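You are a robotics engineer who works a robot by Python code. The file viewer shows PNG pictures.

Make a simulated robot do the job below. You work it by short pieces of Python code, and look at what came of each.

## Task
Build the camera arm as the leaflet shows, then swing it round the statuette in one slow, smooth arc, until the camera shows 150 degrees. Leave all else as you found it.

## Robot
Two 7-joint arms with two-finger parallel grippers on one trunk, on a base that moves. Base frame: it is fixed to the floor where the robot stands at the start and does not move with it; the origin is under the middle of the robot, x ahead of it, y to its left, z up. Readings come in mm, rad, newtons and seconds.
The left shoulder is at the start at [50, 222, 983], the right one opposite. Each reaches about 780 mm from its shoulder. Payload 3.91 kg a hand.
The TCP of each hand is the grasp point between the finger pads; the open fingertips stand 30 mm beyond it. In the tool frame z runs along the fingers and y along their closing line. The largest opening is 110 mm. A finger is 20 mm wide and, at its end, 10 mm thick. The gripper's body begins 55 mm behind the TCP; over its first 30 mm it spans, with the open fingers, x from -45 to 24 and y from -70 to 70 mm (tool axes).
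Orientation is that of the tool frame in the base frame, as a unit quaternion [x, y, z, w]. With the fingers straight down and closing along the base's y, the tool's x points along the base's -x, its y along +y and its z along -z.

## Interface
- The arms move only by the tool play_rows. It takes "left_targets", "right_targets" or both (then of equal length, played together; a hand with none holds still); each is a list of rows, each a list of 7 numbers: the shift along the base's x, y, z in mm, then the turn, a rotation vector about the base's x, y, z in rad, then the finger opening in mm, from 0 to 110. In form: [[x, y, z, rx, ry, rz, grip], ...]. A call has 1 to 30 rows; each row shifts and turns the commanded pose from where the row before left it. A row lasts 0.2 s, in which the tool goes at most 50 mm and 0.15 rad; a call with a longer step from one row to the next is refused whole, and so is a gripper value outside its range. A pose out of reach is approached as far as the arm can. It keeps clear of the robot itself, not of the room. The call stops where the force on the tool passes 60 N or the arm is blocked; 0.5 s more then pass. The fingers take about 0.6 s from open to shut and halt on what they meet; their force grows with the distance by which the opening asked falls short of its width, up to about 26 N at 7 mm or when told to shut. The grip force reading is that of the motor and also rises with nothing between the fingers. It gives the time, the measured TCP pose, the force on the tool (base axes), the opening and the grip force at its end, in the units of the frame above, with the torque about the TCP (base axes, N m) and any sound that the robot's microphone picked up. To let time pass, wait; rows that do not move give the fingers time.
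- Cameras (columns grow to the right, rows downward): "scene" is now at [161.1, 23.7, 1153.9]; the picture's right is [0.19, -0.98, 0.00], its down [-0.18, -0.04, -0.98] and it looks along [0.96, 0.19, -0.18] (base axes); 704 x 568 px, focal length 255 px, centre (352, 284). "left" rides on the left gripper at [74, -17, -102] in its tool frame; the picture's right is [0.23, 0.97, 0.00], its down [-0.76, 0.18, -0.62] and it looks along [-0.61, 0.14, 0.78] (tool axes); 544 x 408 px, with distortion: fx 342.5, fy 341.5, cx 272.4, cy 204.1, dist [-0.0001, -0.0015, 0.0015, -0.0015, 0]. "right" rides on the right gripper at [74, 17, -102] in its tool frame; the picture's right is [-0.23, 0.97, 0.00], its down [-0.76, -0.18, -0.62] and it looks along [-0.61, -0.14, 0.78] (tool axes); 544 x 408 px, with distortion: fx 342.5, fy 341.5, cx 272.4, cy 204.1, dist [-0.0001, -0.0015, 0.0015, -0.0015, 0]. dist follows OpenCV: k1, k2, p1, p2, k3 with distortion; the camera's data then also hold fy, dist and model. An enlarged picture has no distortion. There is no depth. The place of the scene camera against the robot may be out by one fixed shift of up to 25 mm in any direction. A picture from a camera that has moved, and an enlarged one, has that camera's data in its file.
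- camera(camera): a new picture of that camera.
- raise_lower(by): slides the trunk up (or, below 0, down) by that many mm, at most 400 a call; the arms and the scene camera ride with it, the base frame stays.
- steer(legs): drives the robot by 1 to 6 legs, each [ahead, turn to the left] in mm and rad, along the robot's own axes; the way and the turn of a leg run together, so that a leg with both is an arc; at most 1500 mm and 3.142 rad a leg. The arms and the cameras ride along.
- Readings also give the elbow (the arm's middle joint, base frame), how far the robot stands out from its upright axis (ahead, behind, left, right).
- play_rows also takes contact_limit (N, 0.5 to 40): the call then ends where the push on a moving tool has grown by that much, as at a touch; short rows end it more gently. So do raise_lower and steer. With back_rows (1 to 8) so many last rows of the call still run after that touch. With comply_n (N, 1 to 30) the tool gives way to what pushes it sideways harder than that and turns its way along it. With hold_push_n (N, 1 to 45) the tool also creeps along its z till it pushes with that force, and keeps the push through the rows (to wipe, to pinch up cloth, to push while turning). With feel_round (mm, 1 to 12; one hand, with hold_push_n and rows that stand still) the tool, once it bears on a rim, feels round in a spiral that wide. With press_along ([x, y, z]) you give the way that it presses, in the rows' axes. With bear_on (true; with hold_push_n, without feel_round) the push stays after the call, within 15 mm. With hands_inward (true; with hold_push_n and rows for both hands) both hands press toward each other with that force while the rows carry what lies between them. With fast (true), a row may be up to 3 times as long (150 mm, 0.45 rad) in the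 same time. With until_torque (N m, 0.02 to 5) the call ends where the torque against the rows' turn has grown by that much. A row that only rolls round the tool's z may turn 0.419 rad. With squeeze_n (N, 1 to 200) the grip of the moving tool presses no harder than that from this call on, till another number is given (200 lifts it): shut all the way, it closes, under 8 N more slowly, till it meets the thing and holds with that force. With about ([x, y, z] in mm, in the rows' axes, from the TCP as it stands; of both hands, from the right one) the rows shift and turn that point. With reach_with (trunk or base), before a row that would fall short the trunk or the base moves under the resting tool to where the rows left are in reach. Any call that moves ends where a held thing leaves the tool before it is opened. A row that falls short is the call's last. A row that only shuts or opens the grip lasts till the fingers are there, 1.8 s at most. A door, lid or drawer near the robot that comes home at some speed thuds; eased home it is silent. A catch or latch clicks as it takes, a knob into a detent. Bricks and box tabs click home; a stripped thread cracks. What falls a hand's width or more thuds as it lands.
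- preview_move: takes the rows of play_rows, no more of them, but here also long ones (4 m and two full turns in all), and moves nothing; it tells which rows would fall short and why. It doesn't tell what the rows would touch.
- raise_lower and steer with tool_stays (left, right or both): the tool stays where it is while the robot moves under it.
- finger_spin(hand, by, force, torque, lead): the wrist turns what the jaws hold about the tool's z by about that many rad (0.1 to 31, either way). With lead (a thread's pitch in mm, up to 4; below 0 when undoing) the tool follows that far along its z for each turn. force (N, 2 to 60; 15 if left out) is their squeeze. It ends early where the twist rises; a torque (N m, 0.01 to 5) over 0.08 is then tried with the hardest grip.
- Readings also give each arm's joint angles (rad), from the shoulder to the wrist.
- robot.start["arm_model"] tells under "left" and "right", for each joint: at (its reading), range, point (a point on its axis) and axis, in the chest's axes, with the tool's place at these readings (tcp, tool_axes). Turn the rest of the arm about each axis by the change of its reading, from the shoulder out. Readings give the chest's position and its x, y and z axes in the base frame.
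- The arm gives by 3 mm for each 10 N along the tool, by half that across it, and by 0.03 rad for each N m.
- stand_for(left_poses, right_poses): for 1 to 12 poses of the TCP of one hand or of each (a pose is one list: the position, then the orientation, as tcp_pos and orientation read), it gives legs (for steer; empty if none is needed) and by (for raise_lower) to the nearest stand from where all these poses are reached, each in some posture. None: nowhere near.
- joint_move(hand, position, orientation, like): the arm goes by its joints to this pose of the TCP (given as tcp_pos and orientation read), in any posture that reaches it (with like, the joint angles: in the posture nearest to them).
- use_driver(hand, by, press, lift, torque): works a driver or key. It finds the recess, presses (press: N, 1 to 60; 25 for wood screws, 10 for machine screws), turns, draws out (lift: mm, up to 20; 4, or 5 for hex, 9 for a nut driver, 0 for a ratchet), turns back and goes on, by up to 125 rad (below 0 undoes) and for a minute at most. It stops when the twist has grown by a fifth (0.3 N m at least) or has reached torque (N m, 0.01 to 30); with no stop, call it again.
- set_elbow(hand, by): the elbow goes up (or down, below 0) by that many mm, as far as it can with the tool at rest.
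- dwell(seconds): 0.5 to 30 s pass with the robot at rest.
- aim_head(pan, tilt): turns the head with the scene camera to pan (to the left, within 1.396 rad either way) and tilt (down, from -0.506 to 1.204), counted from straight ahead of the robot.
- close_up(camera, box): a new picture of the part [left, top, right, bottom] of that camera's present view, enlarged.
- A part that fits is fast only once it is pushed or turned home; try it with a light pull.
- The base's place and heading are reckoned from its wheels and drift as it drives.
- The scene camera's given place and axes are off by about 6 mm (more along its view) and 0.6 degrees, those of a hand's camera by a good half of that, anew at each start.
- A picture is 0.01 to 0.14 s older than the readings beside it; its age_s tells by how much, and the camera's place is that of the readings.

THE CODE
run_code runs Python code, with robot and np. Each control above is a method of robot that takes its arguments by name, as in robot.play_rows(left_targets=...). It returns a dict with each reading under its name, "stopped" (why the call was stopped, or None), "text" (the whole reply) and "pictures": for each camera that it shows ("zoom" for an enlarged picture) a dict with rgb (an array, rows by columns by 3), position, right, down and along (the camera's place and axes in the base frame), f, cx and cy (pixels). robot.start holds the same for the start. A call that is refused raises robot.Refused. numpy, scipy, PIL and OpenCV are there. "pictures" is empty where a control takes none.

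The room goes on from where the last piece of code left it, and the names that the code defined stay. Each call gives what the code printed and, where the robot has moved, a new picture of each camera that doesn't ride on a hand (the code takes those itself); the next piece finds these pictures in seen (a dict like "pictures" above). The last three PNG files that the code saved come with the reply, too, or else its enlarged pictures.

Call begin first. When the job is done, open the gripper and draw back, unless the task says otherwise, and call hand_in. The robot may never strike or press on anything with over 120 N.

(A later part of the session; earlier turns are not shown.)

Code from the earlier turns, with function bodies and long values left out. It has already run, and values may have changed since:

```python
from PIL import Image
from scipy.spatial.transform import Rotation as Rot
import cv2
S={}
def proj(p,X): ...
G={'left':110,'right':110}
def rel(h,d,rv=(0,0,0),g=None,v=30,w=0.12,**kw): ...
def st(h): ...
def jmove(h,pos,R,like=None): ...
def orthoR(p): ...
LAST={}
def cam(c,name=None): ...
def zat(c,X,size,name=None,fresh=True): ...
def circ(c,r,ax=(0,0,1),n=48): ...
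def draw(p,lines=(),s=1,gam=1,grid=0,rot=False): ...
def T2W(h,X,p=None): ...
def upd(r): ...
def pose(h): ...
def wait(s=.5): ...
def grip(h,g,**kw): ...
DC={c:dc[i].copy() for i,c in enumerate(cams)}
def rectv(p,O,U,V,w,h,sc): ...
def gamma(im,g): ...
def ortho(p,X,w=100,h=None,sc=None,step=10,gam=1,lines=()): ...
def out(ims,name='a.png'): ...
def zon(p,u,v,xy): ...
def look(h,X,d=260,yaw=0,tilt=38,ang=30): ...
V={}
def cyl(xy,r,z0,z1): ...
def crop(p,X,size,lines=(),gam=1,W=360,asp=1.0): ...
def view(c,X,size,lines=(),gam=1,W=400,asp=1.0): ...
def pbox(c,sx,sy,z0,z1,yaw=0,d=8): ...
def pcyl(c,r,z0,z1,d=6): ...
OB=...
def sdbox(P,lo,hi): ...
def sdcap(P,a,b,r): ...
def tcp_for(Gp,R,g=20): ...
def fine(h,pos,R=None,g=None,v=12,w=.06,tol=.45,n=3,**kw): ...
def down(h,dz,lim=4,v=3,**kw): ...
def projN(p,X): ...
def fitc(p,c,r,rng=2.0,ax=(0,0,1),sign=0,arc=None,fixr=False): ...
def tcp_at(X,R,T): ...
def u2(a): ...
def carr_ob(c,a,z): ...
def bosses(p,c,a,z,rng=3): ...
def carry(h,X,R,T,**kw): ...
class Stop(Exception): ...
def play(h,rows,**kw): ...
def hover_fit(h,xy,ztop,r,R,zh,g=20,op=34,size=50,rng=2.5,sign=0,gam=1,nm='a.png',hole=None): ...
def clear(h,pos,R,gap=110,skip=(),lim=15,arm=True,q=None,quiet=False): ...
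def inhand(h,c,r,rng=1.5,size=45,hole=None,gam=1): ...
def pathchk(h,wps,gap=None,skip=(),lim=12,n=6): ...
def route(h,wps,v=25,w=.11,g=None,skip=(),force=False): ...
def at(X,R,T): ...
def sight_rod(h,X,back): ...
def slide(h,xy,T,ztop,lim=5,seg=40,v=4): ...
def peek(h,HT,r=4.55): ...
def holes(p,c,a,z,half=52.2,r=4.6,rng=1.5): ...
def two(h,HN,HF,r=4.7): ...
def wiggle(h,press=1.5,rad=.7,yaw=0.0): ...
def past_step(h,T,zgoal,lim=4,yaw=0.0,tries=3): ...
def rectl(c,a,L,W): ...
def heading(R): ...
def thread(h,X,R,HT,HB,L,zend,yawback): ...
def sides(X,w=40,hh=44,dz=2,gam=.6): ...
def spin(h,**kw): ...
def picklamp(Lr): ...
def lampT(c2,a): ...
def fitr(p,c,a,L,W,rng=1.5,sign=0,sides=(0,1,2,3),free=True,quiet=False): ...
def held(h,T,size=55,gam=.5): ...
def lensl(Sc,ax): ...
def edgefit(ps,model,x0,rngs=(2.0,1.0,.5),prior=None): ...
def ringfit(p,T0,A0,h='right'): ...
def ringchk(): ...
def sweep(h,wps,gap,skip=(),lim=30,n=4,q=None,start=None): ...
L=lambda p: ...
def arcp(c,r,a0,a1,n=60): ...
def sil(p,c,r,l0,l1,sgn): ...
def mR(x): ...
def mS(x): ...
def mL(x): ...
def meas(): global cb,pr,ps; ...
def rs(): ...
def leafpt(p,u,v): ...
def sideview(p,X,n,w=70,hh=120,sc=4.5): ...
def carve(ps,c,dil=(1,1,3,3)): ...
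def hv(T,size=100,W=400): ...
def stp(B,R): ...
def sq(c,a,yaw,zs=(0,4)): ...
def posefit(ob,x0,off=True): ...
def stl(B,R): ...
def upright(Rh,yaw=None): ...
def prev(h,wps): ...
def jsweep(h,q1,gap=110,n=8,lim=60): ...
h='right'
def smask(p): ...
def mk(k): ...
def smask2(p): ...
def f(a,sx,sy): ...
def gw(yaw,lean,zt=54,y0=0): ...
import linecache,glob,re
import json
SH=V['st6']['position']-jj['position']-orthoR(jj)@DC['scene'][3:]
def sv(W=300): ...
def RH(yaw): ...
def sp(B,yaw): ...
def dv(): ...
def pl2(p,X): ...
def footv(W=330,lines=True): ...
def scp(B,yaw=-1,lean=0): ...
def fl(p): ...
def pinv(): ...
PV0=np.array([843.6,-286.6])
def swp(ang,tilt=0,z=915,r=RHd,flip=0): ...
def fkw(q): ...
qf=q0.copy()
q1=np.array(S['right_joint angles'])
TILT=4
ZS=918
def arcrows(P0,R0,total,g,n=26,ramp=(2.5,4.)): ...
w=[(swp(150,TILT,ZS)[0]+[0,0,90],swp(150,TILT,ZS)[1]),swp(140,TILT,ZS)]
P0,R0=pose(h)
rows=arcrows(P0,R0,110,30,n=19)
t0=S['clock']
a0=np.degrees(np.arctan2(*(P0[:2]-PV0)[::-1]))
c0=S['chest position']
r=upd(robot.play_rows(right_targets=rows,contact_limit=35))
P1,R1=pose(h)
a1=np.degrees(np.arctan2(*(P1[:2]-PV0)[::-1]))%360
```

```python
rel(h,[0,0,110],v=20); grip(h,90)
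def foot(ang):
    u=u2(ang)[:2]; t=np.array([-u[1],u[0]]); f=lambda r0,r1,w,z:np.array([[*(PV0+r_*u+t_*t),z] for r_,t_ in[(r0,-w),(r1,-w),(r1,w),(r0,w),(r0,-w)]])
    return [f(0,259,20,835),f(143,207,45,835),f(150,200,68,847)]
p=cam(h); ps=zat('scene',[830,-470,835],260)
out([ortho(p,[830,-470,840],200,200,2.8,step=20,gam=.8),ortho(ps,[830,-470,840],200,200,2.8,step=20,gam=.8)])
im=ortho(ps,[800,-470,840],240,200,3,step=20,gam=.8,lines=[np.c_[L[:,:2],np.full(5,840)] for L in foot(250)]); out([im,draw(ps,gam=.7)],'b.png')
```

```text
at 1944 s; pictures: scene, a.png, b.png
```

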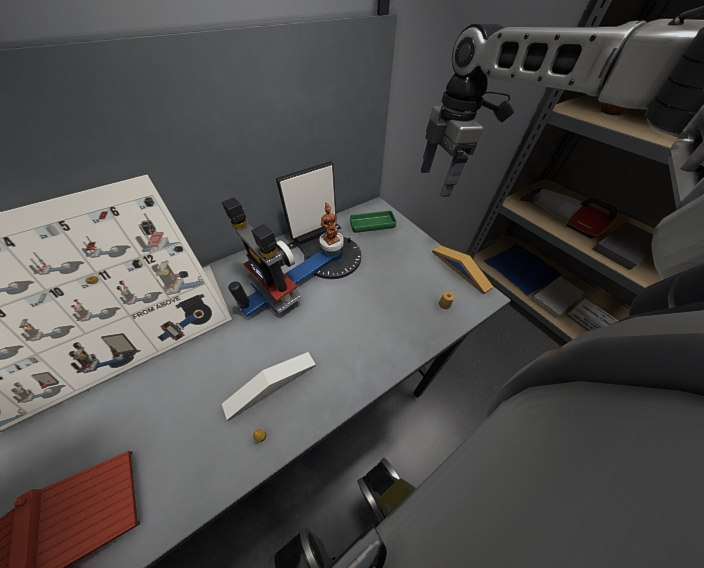

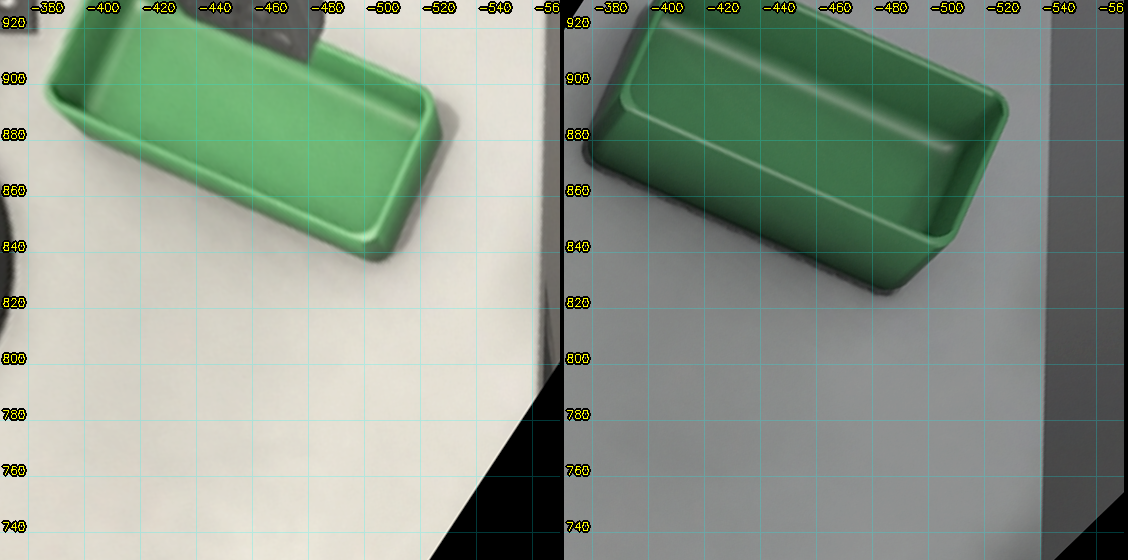

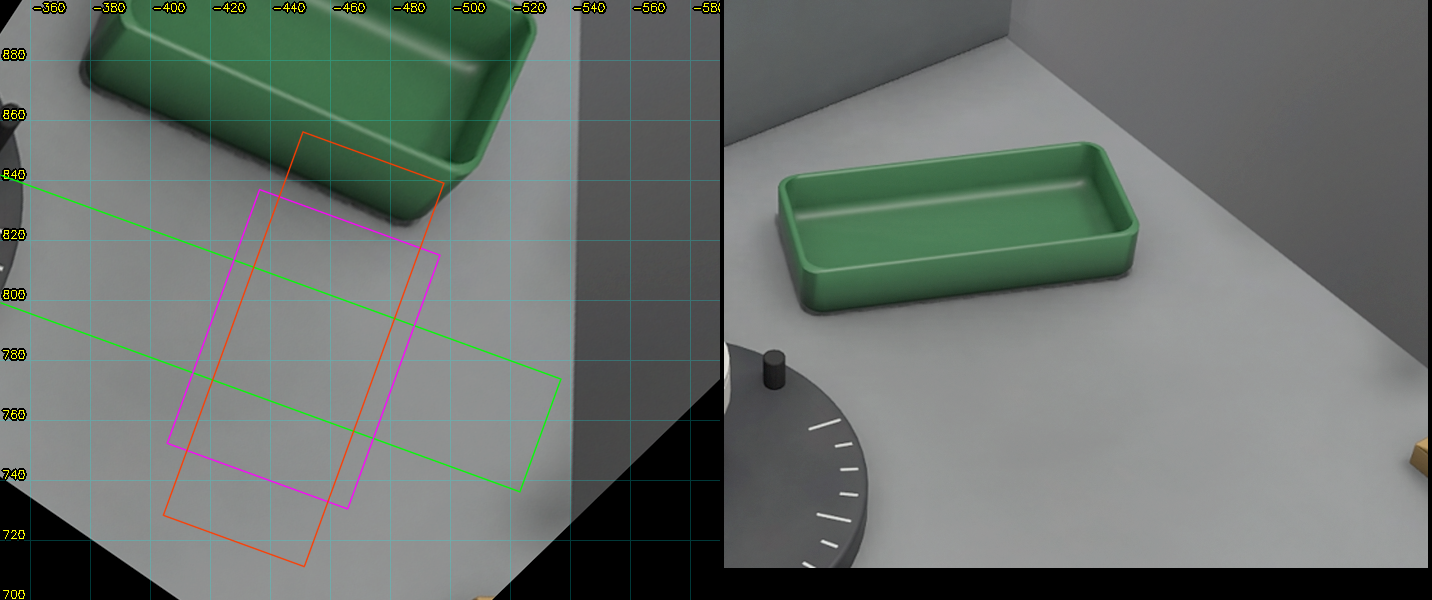

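```python
grip(h,56)
w=[swp(a_,TILT,z_) for a_,z_ in [(220,1030),(190,1030),(160,1030),(130,1030),(112,1030),(99,1020)]]
print(prev(h,w)); sweep(h,w,56,n=1,lim=35)
route(h,w,v=25); fine(h,*swp(99,TILT,990),v=6,n=2); print(S['right_joint angles'],S['right_elbow'])
upd(robot.aim_head(pan=-0.15,tilt=0.8))
HT=np.array([805,-43.5,909.]); p=zat(h,HT,110); V['hd']=p; pf=LAST[h]
DP=np.array([813,-94,921.]); pd_=zat(h,DP,90)
ps=zat('scene',[805,-60,930],260)
out([draw(pf,[circ(HT,12),circ([805,-43.5,850],12)],gam=.7),crop(ps,[805,-60,930],220,[circ(HT,12),circ([805,-43.5,850],12)],gam=.6,W=480)[0]],'a.png')
out([crop(p,HT,60,[circ(HT,12)],gam=.6,W=480)[0],crop(pd_,DP,70,gam=.7,W=400)[0][::-1,::-1]],'b.png')
```

```text
every row is in reach
[ 654. -445. 1030.] [] [ 1.06  1.61 -1.1   1.91  1.6  -1.46 -0.4 ] e0.00 [ 363. -520. 1232.]
[ 600. -329. 1030.] [] [ 0.59  1.6  -0.64  2.37  1.52 -1.46  0.61] e0.00 [ 368. -519. 1234.]
[ 611. -202. 1030.] [] [ 1.13  1.02 -1.12  2.41  1.39 -1.79  1.66] e0.00 [ 511. -466. 1161.]
[ 685.  -97. 1030.] [] [ 1.56  0.58 -1.58  2.    1.5  -1.6   2.29] e0.00 [ 613. -369. 1223.]
[ 751.  -58. 1030.] [] [ 1.7   0.36 -1.77  1.63  1.64 -1.47  2.44] e0.00 [ 637. -309. 1261.]
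[ 805.  -43. 1020.] [] [ 1.64  0.23 -1.74  1.31  1.64 -1.5   2.49] e0.00 [ 647. -270. 1245.]
[1.566, 0.229, -1.73, 1.302, 1.566, -1.468, 2.492] [647.8, -270.9, 1221.3]
at 1957 s; pictures: scene, a.png, b.png
```

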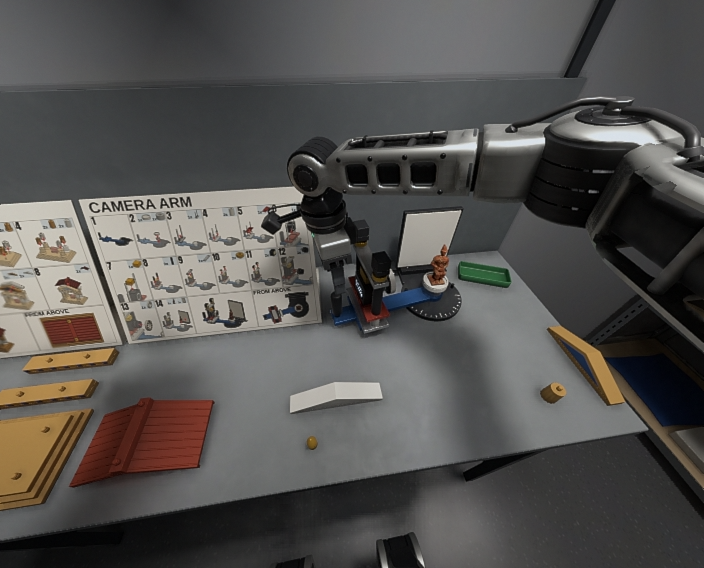

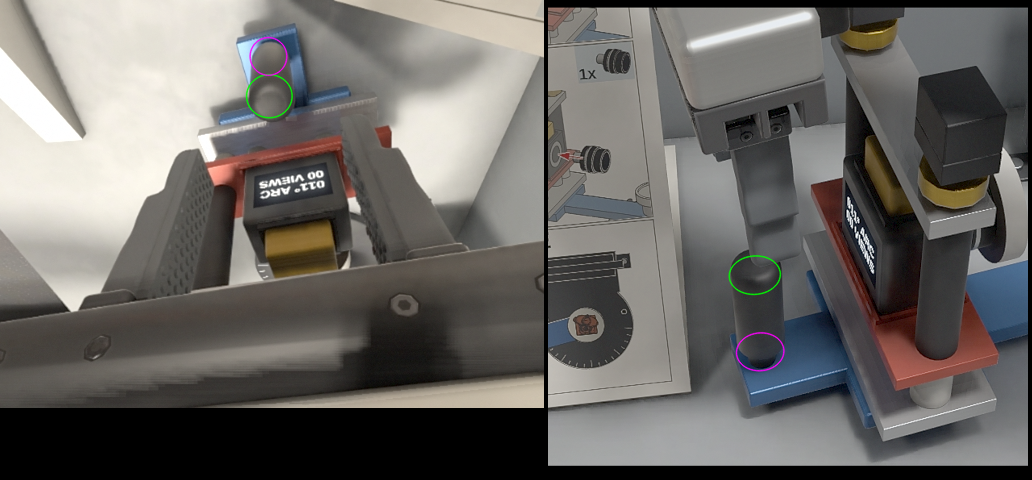

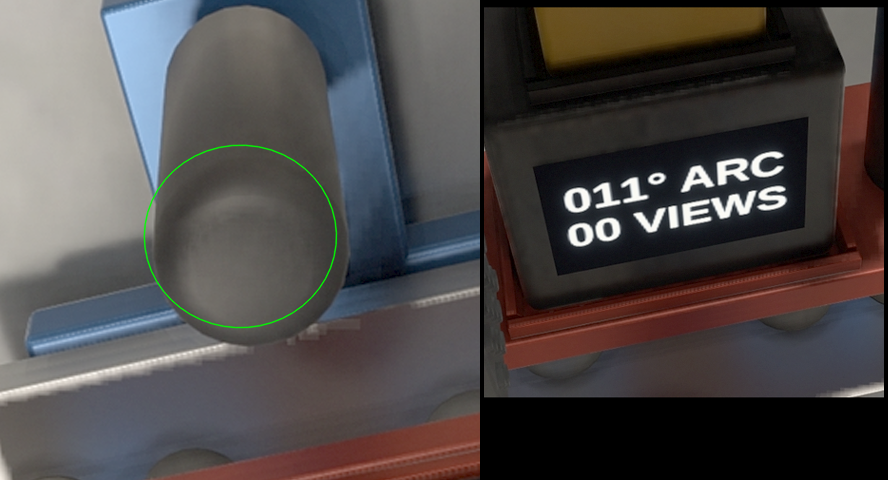

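```python
wait(10); pd2=zat(h,DP,90); out([crop(pd2,DP,70,gam=.7,W=300)[0][::-1,::-1]],'b.png')
fs=sorted(glob.glob('pics/*.json'),key=lambda s:int(re.search(r'(\d+)_',s).group(1))); print(len(fs),fs[-3:])
tiles=[]; n_=np.array([*u2(98.7)[:2],0]); t_=np.array([n_[1],-n_[0],0])
for f_ in fs:
    k=int(re.search(r'(\d+)_',f_).group(1))
    if k<2120: continue
    j=json.load(open(f_)); j={a_:np.array(v) if isinstance(v,list) else v for a_,v in j.items()}
    if j['position'][0]>480 or 'f' not in j: continue
    j['rgb']=np.array(Image.open(f_[:-5]+'.png').convert('RGB')); j['position']=j['position']+SH+orthoR(j)@DC['scene'][3:]
    d=j['position']-DP; u,v=proj(j,DP); H,W=j['rgb'].shape[:2]
    if d@n_<10 or not(0<u<W and 0<v<H) or (DP-j['position'])@j['along']<0: continue
    im=np.ascontiguousarray(rectv(j,DP+[0,0,-3],-t_,[0,0,-1],64,50,2.2)); cv2.putText(im,f_[5:-5][:9],(2,10),0,.35,(255,255,0),1); tiles.append(im)
print(len(tiles)); tiles+=[tiles[0]*0]*(-len(tiles)%10)
Image.fromarray(np.vstack([np.hstack(tiles[i:i+10]) for i in range(0,len(tiles),10)])).save('a.png')
```

```text
1085 ['pics/2647_scene.json', 'pics/2649_right.json', 'pics/2650_zoom.json']
81
at 1967 s; pictures: scene, b.png, a.png
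```

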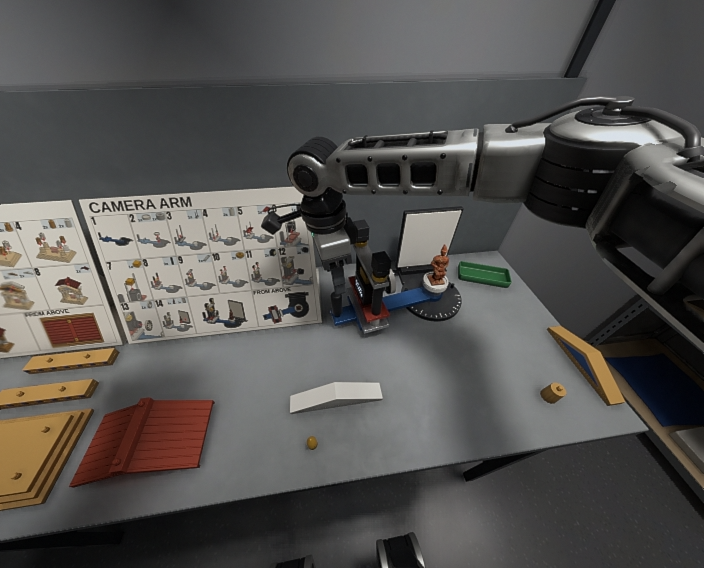

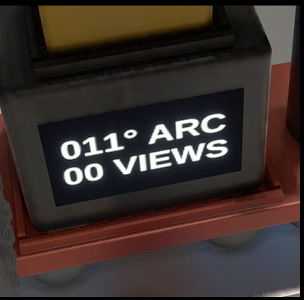

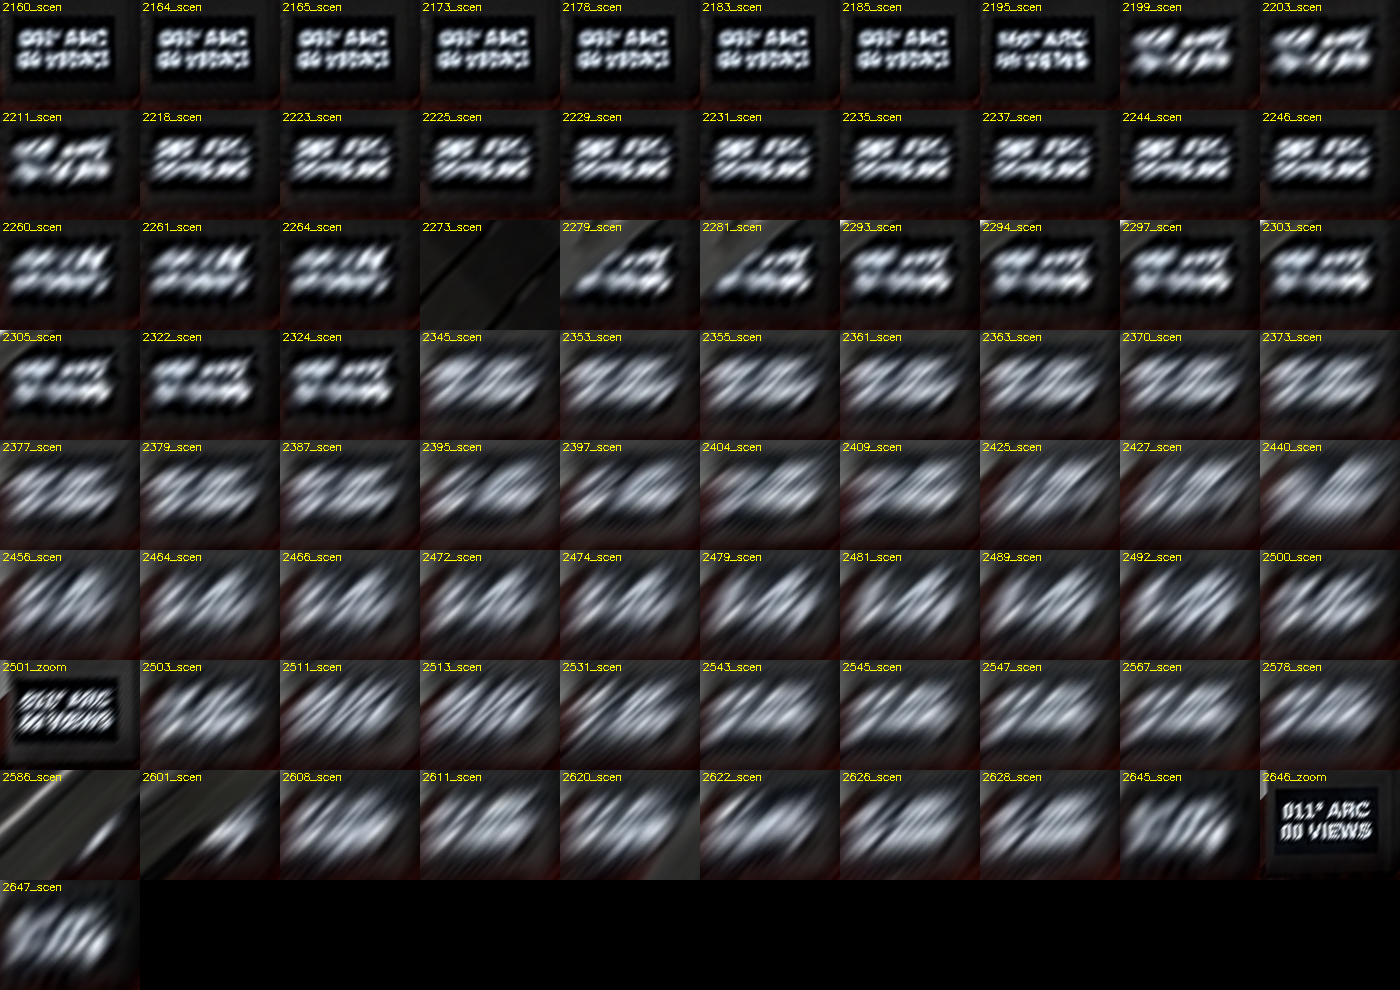

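```python
def loadp(k):
    f_=glob.glob(f'pics/{k}_*.json')[0]; j=json.load(open(f_)); j={a_:np.array(v) if isinstance(v,list) else v for a_,v in j.items()}
    j['rgb']=np.array(Image.open(f_[:-5]+'.png').convert('RGB')); return j
tiles=[]
for k in [2160,2185,2195,2501,2646]:
    j=loadp(k); j['position']=j['position']+SH+orthoR(j)@DC['scene'][3:]
    im=np.ascontiguousarray(rectv(j,DP+[0,0,-3],-t_,[0,0,-1],60,44,5)); cv2.putText(im,str(k),(2,12),0,.45,(255,255,0),1); tiles.append(im)
out(tiles,'a.png')
ps=zat('scene',[835,-270,835],220)
ang=lambda a_,r0,r1:np.array([[*(PV0+r_*u2(a_)[:2]),832] for r_ in(r0,r1)])
out([ortho(ps,[830,-275,832],190,190,3.4,step=20,gam=.6,lines=[ang(99,74,84),ang(179,74,84),ang(259,74,84)]),ortho(V['pin2f'],[830,-275,832],190,190,3.4,step=20,gam=.8,lines=[ang(99,74,84),ang(179,74,84),ang(259,74,84)])],'b.png')
print([(f_[5:]) for f_ in fs if 'left' in f_][-12:])
```

```text
['2146_left.json', '2152_left.json', '2156_left.json', '2162_left.json', '2167_left.json', '2171_left.json', '2190_left.json', '2201_left.json', '2227_left.json', '2233_left.json', '2239_left.json', '2242_left.json']
at 1967 s; pictures: a.png, b.png
```

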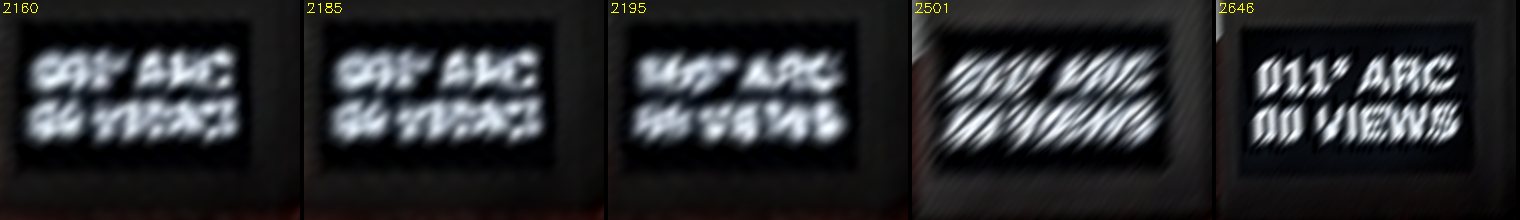

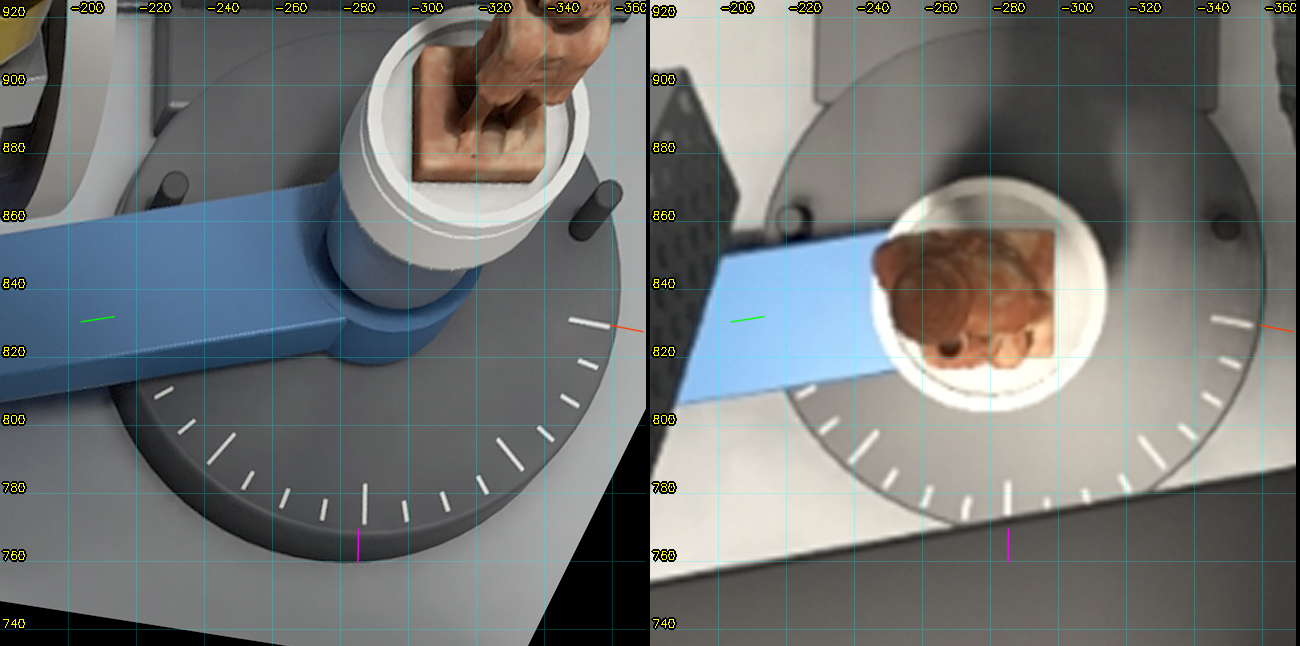

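```python
def vsil(p,c,r,z0,z1,sgn):
    d=p['position'][:2]-c; D=np.linalg.norm(d); a_=np.arctan2(d[1],d[0])+sgn*np.arccos(r/D)
    return np.c_[np.tile(c+r*np.array([np.cos(a_),np.sin(a_)]),(30,1)),np.linspace(z0,z1,30)]
pa=zat(h,[806,-44,885],100); pb=zat('scene',[806,-44,885],120)
mh=lambda x:[(vsil(p_,x[:2],x[2],862,905,s_),k) for k,p_ in enumerate([pa,pb]) for s_ in(1,-1)]
x,q=edgefit([pa,pb],mh,[806.3,-44.3,12],rngs=(2.5,1,.6)); print(x,q,'r',np.linalg.norm(x[:2]-PV0),'ang',np.degrees(np.arctan2(*(x[:2]-PV0)[::-1])))
out([crop(pa,[806,-44,885],70,[m[0] for m in mh(x)[:2]],gam=.6,W=400)[0],crop(pb,[806,-44,885],100,[m[0] for m in mh(x)[2:]],gam=.6,W=400)[0]])
HA=np.degrees(np.arctan2(*(x[:2]-PV0)[::-1])); HR=np.linalg.norm(x[:2]-PV0)
P,R=swp(HA,TILT,ZS,r=HR); clear(h,P,R,gap=50,lim=30,skip=('handle',))
P,R=swp(HA,6,ZS,r=HR); clear(h,P,R,gap=50,lim=30,skip=('handle',))
```

```text
[805.98 -44.21  12.13] 0.85 r 245.2881465694496 ang 98.82218773171512
clear right [806. -43. 918.] [(16, 'bar', 'motor'), (19, 'cambody', 'motor'), (22, 'leaf', 'F+'), (27, 'lampF', 'motor'), (29, 'lampN', 'motor')]  q=[ 1.34  0.21 -1.61  1.22  1.34 -1.46  2.45] ikerr=0.00
clear right [806. -43. 918.] [(18, 'bar', 'motor'), (22, 'cambody', 'motor'), (22, 'leaf', 'F+')]  q=[ 1.34  0.19 -1.62  1.2   1.33 -1.48  2.46] ikerr=0.00
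at 1967 s; pictures: a.png
```

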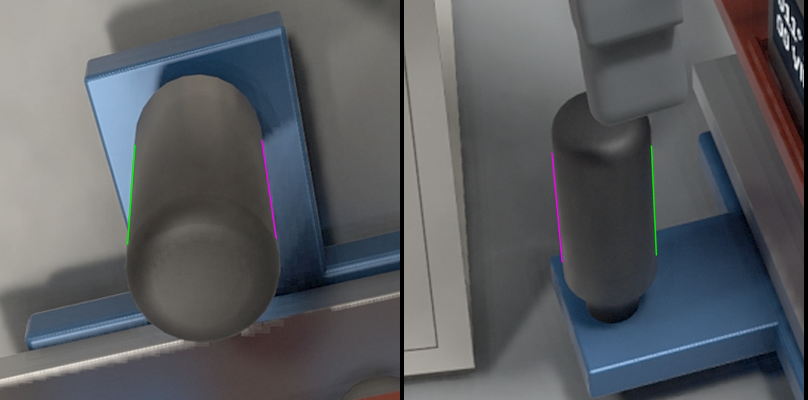

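```python
HR=245.8; P,R=swp(HA,TILT,ZS,r=HR)
grip(h,46); fine(h,P+[0,0,40],R,v=6,contact_limit=3,n=2); print(fine(h,P,R,v=5,contact_limit=3,n=3)); st(h)
def disp(ang,cams=('right','scene'),W=330):
    D_=np.r_[PV0+195*u2(ang)[:2],918]; n_=np.r_[u2(ang)[:2],0]; t_=np.array([n_[1],-n_[0],0]); o=[]
    for c in cams: o.append(gamma(rectv(zat(c,D_,70),D_,-t_,[0,0,-1],66,46,W/66),.8))
    return o
i0=view(h,[806,-44,900],80,gam=.6,W=330)[0]
grip(h,0,squeeze_n=8); wait(.8); st(h)
ps=zat('scene',[805,-70,950],260)
out([i0,view(h,[806,-44,900],80,gam=.6,W=330)[0]]+disp(HA),'a.png'); out([draw(ps,gam=.6)],'b.png')
```

```text
(array([ 0.54,  0.12, -0.11]), array([ 0.36, -0.04,  0.05]))
right: p=[805.2  -42.8  918.08] F=[0.2, -0.2, 0.6] T=[0.0, -0.03, 0.01] gap=46.0 gf=0.0 t=1973.8
right: p=[804.75 -41.9  918.18] F=[-0.3, -0.5, -0.1] T=[-0.05, -0.01, -0.03] gap=23.6 gf=8.0 t=1976.6
at 1977 s; pictures: scene, a.png, b.png
```

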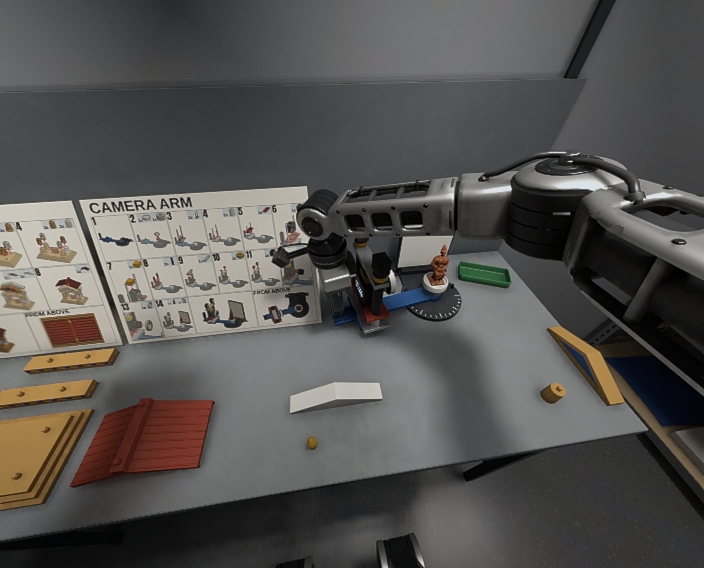

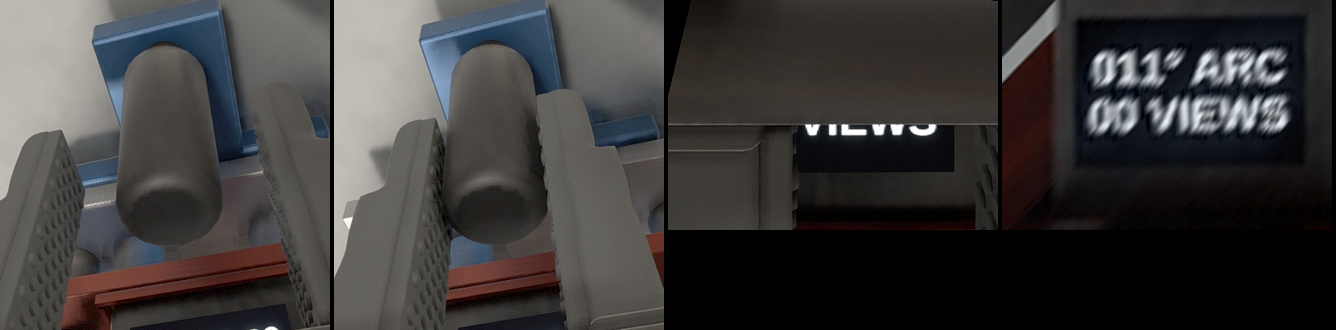

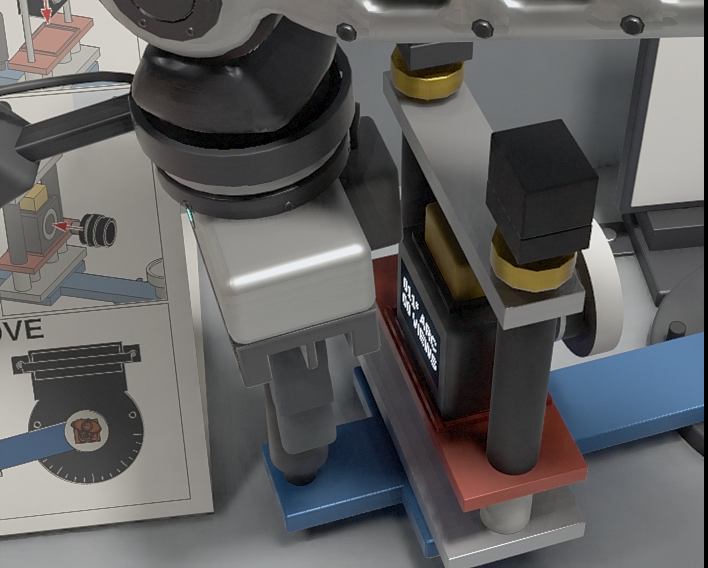

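```python
def turn(deg,n,**kw):
    P0,R0=pose(h); C=np.r_[PV0,0]; rows=[]; P=P0
    for i in range(n):
        P1=C+Rot.from_euler('z',deg/n,degrees=True).apply(P-C); rows.append([*(P1-P).tolist(),0,0,float(np.radians(deg/n)),0]); P=P1
    return play(h,rows,**kw)
def hang():
    P=T2W(h,THd); return np.degrees(np.arctan2(*(P[:2]-PV0)[::-1]))%360,np.linalg.norm(P[:2]-PV0)
THd=np.array([0,0,15.]); print(hang())
r=turn(3,4,contact_limit=15); st(h); print(hang())
ims=disp(hang()[0],('scene',)); wait(3); ims+=disp(hang()[0],('scene',)); out(ims); st(h)
```

```text
(np.float64(99.02301010343668), np.float64(246.74470923044862))
right: p=[793.06 -44.89 918.98] F=[0.9, 2.3, 0.1] T=[0.09, -0.07, 0.08] gap=23.6 gf=7.4 t=1977.8
(np.float64(101.81799364636784), np.float64(245.97669651516742))
right: p=[793.06 -44.92 919.01] F=[-0.2, 2.7, -0.3] T=[0.05, -0.05, 0.02] gap=23.6 gf=8.3 t=1980.8
at 1981 s; pictures: scene, a.png
```

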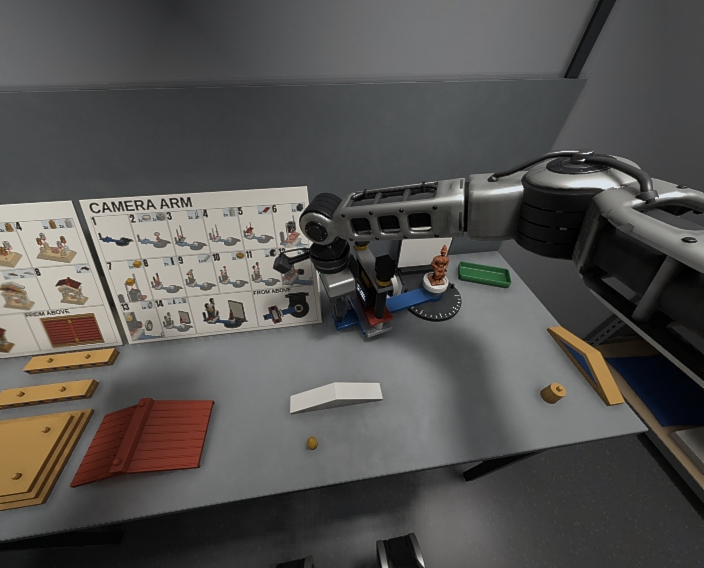

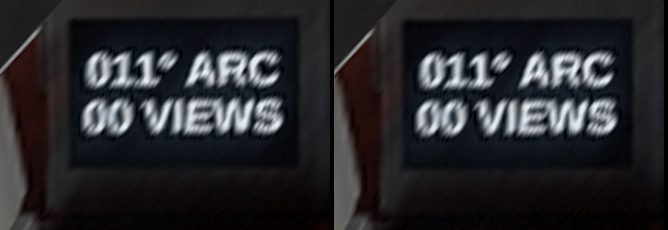

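```python
r=turn(98.7-hang()[0],4,contact_limit=15); wait(3); st(h); print(hang())
out(disp(hang()[0],('scene',)))
P0,R0=pose(h); rows=arcrows(P0,R0,151.2,0,n=26)
print(len(rows),np.round([np.linalg.norm(x[:3]) for x in rows[:4]],1),rows[3][5],robot.preview_move(right_targets=rows)['text'][:300])
print(S['right_joint angles'],S['right_elbow'],S['trunk travel left (down, up)'])
for n in ['column','pedO','pedW','finial','tray']:
    d=OB[n][:,:2]-PV0; rr=np.linalg.norm(d,axis=1); aa=np.degrees(np.arctan2(d[:,1],d[:,0]))%360; print(n,rr.min().round(1),aa.min().round(),aa.max().round())
```

```text
right: p=[807.04 -41.78 918.97] F=[-3.2, 2.5, 0.2] T=[-0.02, -0.06, -0.02] gap=23.6 gf=8.2 t=1985.0
(np.float64(98.50492581925317), np.float64(246.56233103894775))
30 [ 2.5  4.  24.6 24.6] 0.0994777232046809 every row is in reach
[1.435, 0.188, -1.778, 1.206, 1.487, -1.36, 2.466] [645.6, -257.5, 1182.9] [-468.0, 14.0]
column 287.5 203.0 208.0
pedO 264.5 217.0 243.0
pedW 268.8 119.0 142.0
finial 416.8 131.0 134.0
tray 116.7 268.0 306.0
at 1985 s; pictures: scene, a.png
```

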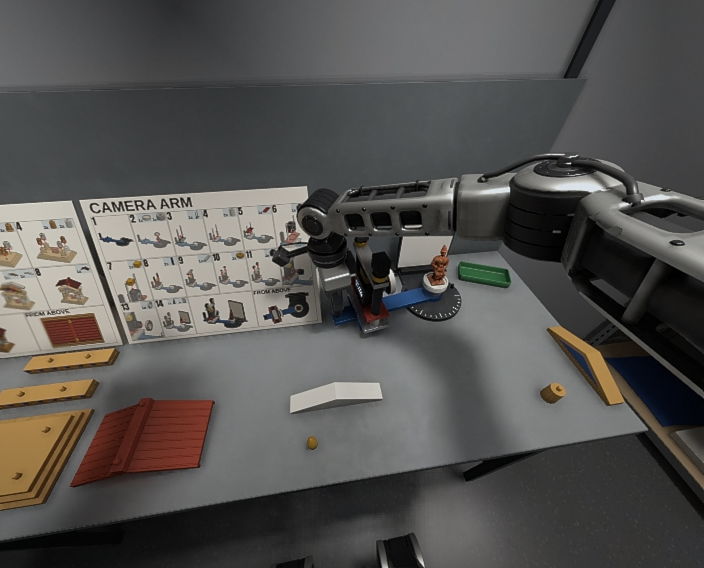

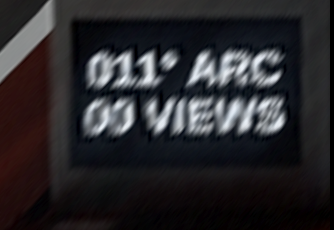

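```python
P0,R0=pose(h); rows=arcrows(P0,R0,151.3,0,n=26); a0=hang()[0]; t0=S['clock']
r=upd(robot.play_rows(right_targets=rows,contact_limit=38)); print(r['stopped'],[l for l in r['text'].split('\n') if 'heard' in l or 'short' in l])
print('time',S['clock']-t0,'angle',hang()[0]-a0,hang()); st(h); print(S['right_joint angles'],S['right_elbow'])
ims=disp(hang()[0],('right',))
upd(robot.aim_head(pan=-0.7,tilt=0.8)); ps=zat('scene',[800,-400,900],480)
out(ims+[draw(ps,gam=.65)])
```

```text
None []
time 26.90000000000009 angle 151.20096361450277 (np.float64(249.70588943375594), np.float64(247.37134399917437))
right: p=[ 757.42 -519.59  918.66] F=[0.4, -1.3, -0.7] T=[-0.06, 0.0, 0.03] gap=23.6 gf=7.8 t=2011.9
[1.562, 1.159, -2.018, 1.112, 1.854, -1.145, -1.34] [486.4, -489.0, 1219.5]
at 2013 s; pictures: scene, a.png
```

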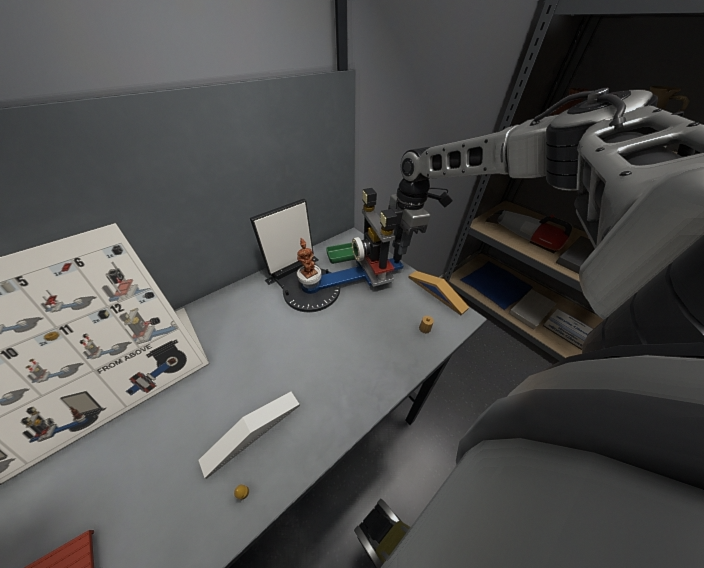

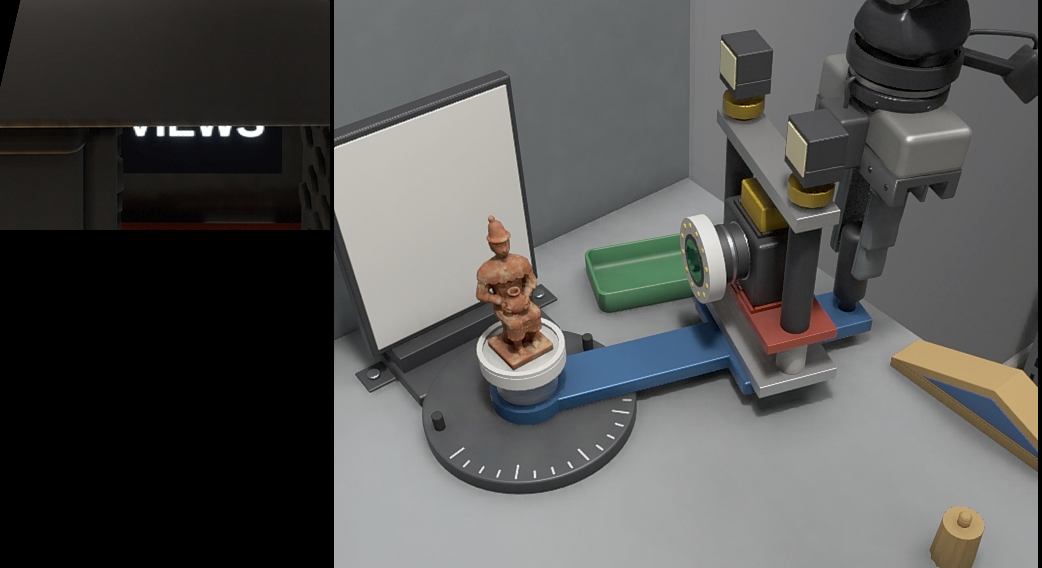

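```python
AE=hang()[0]
play(h,[[0,0,0,0,0,0,g_] for g_ in (29,36,46,56)],squeeze_n=200); G[h]=56
rel(h,np.r_[u2(AE)[:2]*5,70],v=8,contact_limit=3); st(h)
ims=disp(AE,('right',),W=500); out(ims+[draw(LAST[h],gam=.7)])
```

```text
right: p=[ 754.38 -524.95  989.54] F=[-0.4, -0.9, -0.5] T=[0.04, 0.05, 0.01] gap=55.3 gf=0.1 t=2017.9
at 2018 s; pictures: scene, a.png
```

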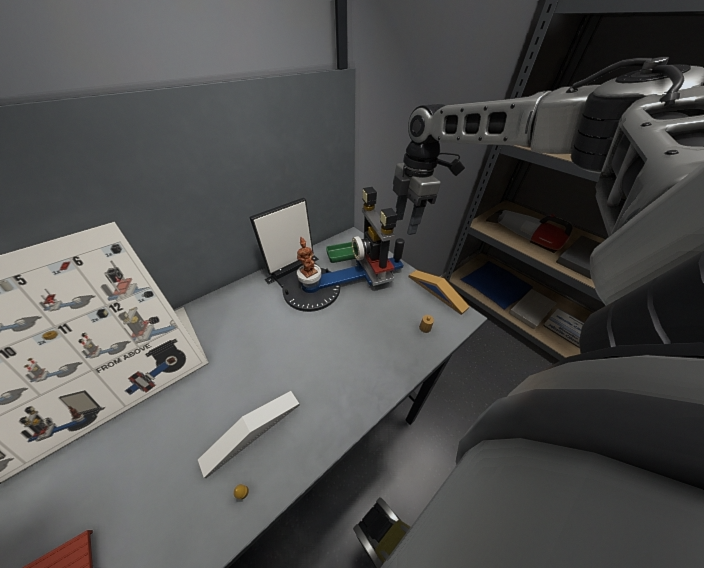

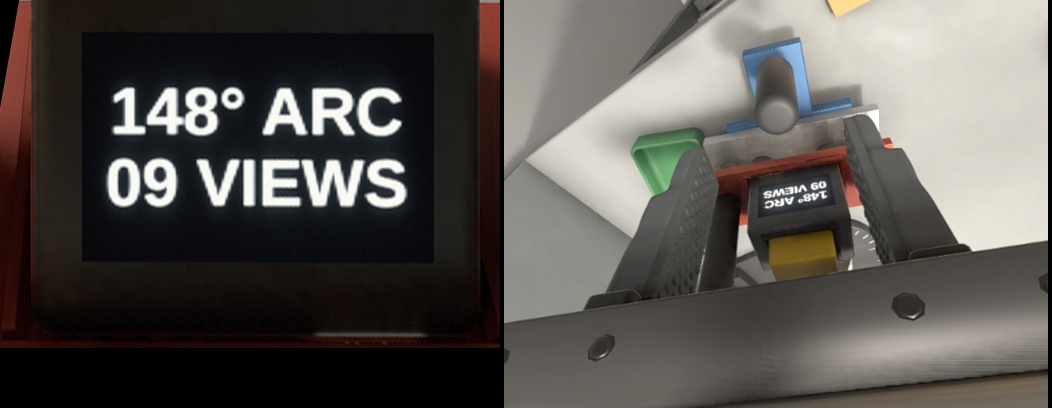

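```python
HE=PV0+246*u2(AE)[:2]
pa=zat(h,[*HE,885],100); pb=zat('scene',[*HE,885],120)
x,q=edgefit([pa,pb],mh,[*HE,12.1],rngs=(2.5,1,.6)); print(x,q,'r',np.linalg.norm(x[:2]-PV0),'ang',np.degrees(np.arctan2(*(x[:2]-PV0)[::-1]))%360)
ps=zat('scene',[835,-300,840],240)
out([crop(pa,[*HE,885],70,[m[0] for m in mh(x)[:2]],gam=.6,W=380)[0],crop(pb,[*HE,885],100,[m[0] for m in mh(x)[2:]],gam=.6,W=380)[0],ortho(ps,[825,-310,847],190,190,3,step=20,gam=.6,lines=[np.c_[foot(AE)[0][:,:2],np.full(5,847)]])])
```

```text
[ 756.48 -520.07   11.72] 0.8583333333333333 r 249.19728665822288 ang 249.53682889503392
at 2018 s; pictures: a.png
```

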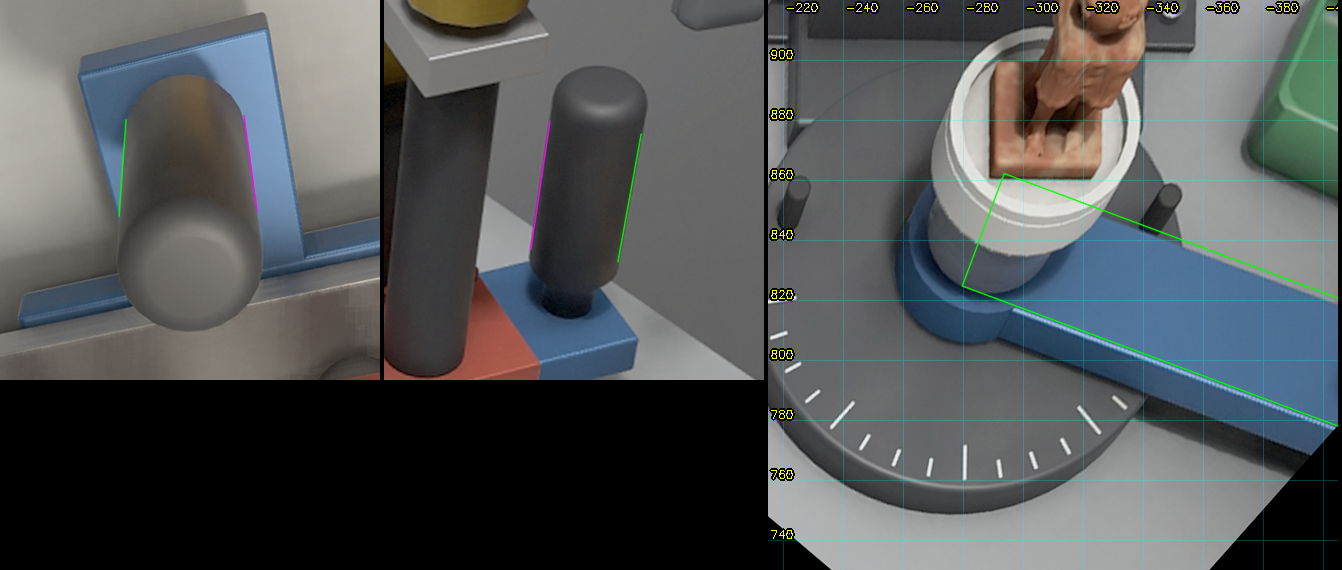

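```python
P,R=swp(249.6,TILT,ZS,r=247.2)
grip(h,46); fine(h,P+[0,0,35],R,v=6,contact_limit=3,n=1); print(fine(h,P,R,v=5,contact_limit=3,n=3))
grip(h,0,squeeze_n=8); wait(.8); st(h); print(hang())
P0,R0=pose(h); tot=hang()[0]-97.4
rows=arcrows(P0,R0,tot,0,n=26)
def arcrows2(P0,R0,total,g,n=26,ramp=(2.5,4.)):
    r=np.linalg.norm(P0[:2]-PV0); sg=np.sign(total); e=np.degrees(np.array(ramp)/r); mid=(abs(total)-2*e.sum())/n; st_=sg*np.r_[e,[mid]*n,e[::-1]]
    rows=[]; P=np.array(P0); C=np.r_[PV0,0]
    for s in st_:
        P1=C+Rot.from_euler('z',s,degrees=True).apply(P-C); rows.append([*(P1-P).tolist(),0,0,float(np.radians(s)),g]); P=P1
    return rows
rows=arcrows2(P0,R0,-tot,0); t=robot.preview_move(right_targets=rows)['text']; print(tot,t[:200]); assert 'every row is in reach' in t
r=upd(robot.play_rows(right_targets=rows,contact_limit=30)); print(r['stopped'],[l for l in r['text'].split('\n') if 'heard' in l or 'short' in l]); st(h); print(hang(),S['right_joint angles'],S['right_elbow'])
upd(robot.aim_head(pan=-0.15,tilt=0.8))
ims=disp(hang()[0],('scene',)); out(ims+[draw(zat('scene',[830,-170,920],430),gam=.65)])
```

```text
(array([ 0.72, -0.57,  0.11]), array([0.07, 0.01, 0.21]))
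right: p=[ 756.83 -519.05  918.11] F=[0.2, 1.0, -0.2] T=[-0.03, -0.04, -0.01] gap=23.6 gf=7.4 t=2027.7
(np.float64(249.51793457814864), np.float64(247.04120187127853))
152.11793457814863 every row is in reach
None []
right: p=[808.32 -41.9  919.79] F=[-16.2, -4.6, 5.9] T=[0.01, 0.14, 0.01] gap=23.8 gf=8.5 t=2054.6
(np.float64(98.23585516404727), np.float64(246.09666830124092)) [1.395, 0.18, -1.716, 1.182, 1.435, -1.41, 2.473] [644.3, -256.5, 1172.2]
at 2057 s; pictures: scene, a.png
```

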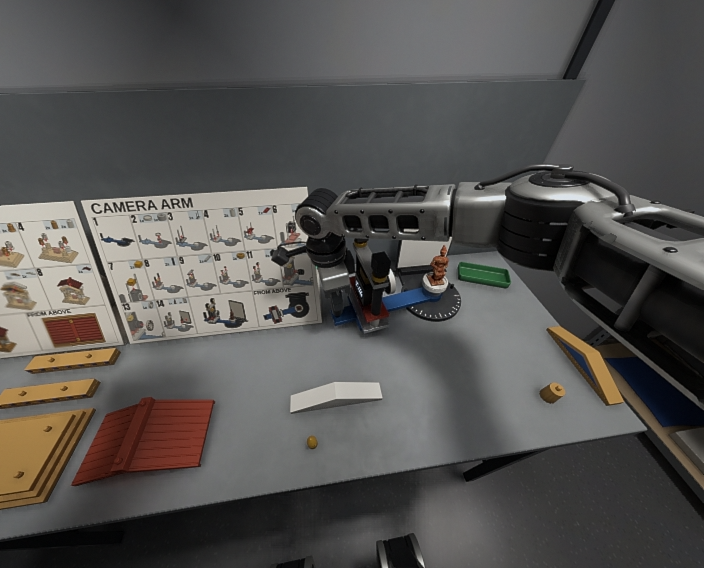

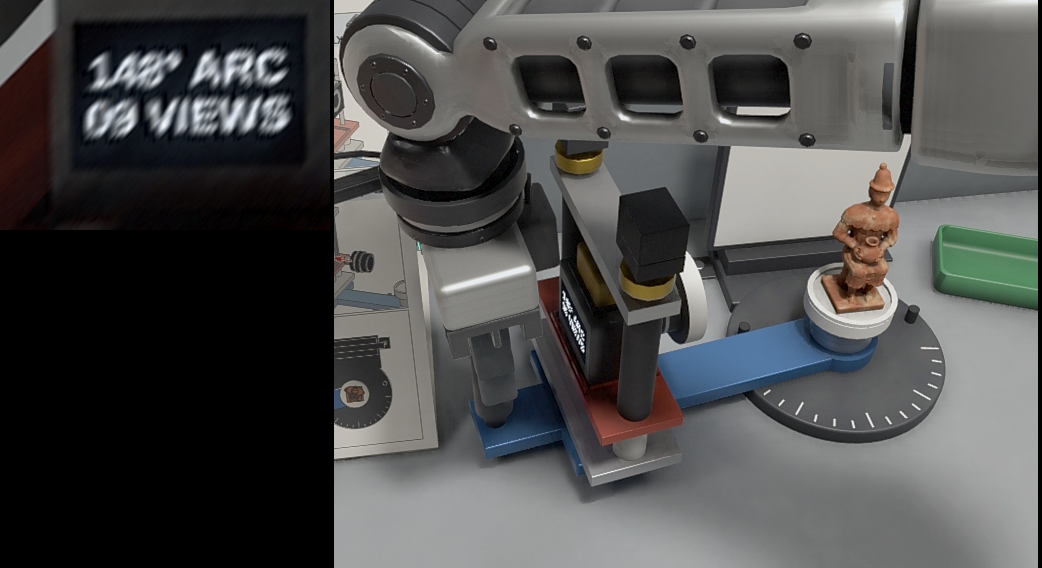

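```python
turn(.45,1,contact_limit=15); st(h); print(hang())
grip(h,32); st(h)
P,R=swp(98.75,TILT,ZS,r=246.4); print(fine(h,P,R,v=2,contact_limit=4,n=2))
grip(h,0,squeeze_n=8); wait(2); st(h); print(hang())
P0,R0=pose(h); a0=hang()[0]; tot=252.35-a0
rows=arcrows2(P0,R0,tot,0); t=robot.preview_move(right_targets=rows)['text']; print(tot,t[:200]); assert 'every row is in reach' in t
assert np.linalg.norm(S['right_wrist_force'])<6
t0=S['clock']; r=upd(robot.play_rows(right_targets=rows,contact_limit=38)); print(r['stopped'],[l for l in r['text'].split('\n') if 'heard' in l or 'short' in l])
print('time',S['clock']-t0,'angle',hang()[0]-a0,hang()); st(h)
AE=hang()[0]
play(h,[[0,0,0,0,0,0,g_] for g_ in (29,36,46,56)],squeeze_n=200); G[h]=56
rel(h,np.r_[u2(AE)[:2]*5,70],v=8,contact_limit=3); st(h)
ims=disp(AE,('right',),W=400)
upd(robot.aim_head(pan=-0.7,tilt=0.8)); ps=zat('scene',[800,-400,900],480)
out(ims+[draw(ps,gam=.65)])
```

```text
right: p=[808.3  -41.91 919.53] F=[-12.7, -3.7, 4.9] T=[-0.06, 0.08, -0.02] gap=23.8 gf=7.8 t=2059.3
(np.float64(98.24190270547973), np.float64(246.11246268674373))
right: p=[806.78 -42.1  919.45] F=[0.0, -0.3, 0.4] T=[-0.01, 0.02, 0.01] gap=31.6 gf=0.0 t=2060.7
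(array([-1.  , -0.31,  0.77]), array([-0.02,  0.05, -0.21]))
right: p=[806.62 -41.28 917.12] F=[-2.0, -1.5, 0.6] T=[-0.07, 0.02, 0.01] gap=23.6 gf=8.0 t=2065.7
(np.float64(98.56560070348627), np.float64(247.14802190824852))
153.78439929651373 every row is in reach
None []
time 27.90000000000009 angle 153.1672111148277 (np.float64(251.73281181831396), np.float64(248.15087128193798))
right: p=[ 765.58 -523.14  917.07] F=[-1.1, -2.8, -2.4] T=[-0.04, -0.06, 0.05] gap=23.7 gf=7.8 t=2093.6
right: p=[ 765.65 -528.55  987.86] F=[-1.0, -0.8, 0.6] T=[-0.01, -0.04, 0.0] gap=55.7 gf=0.1 t=2099.0
at 2100 s; pictures: scene, a.png
```

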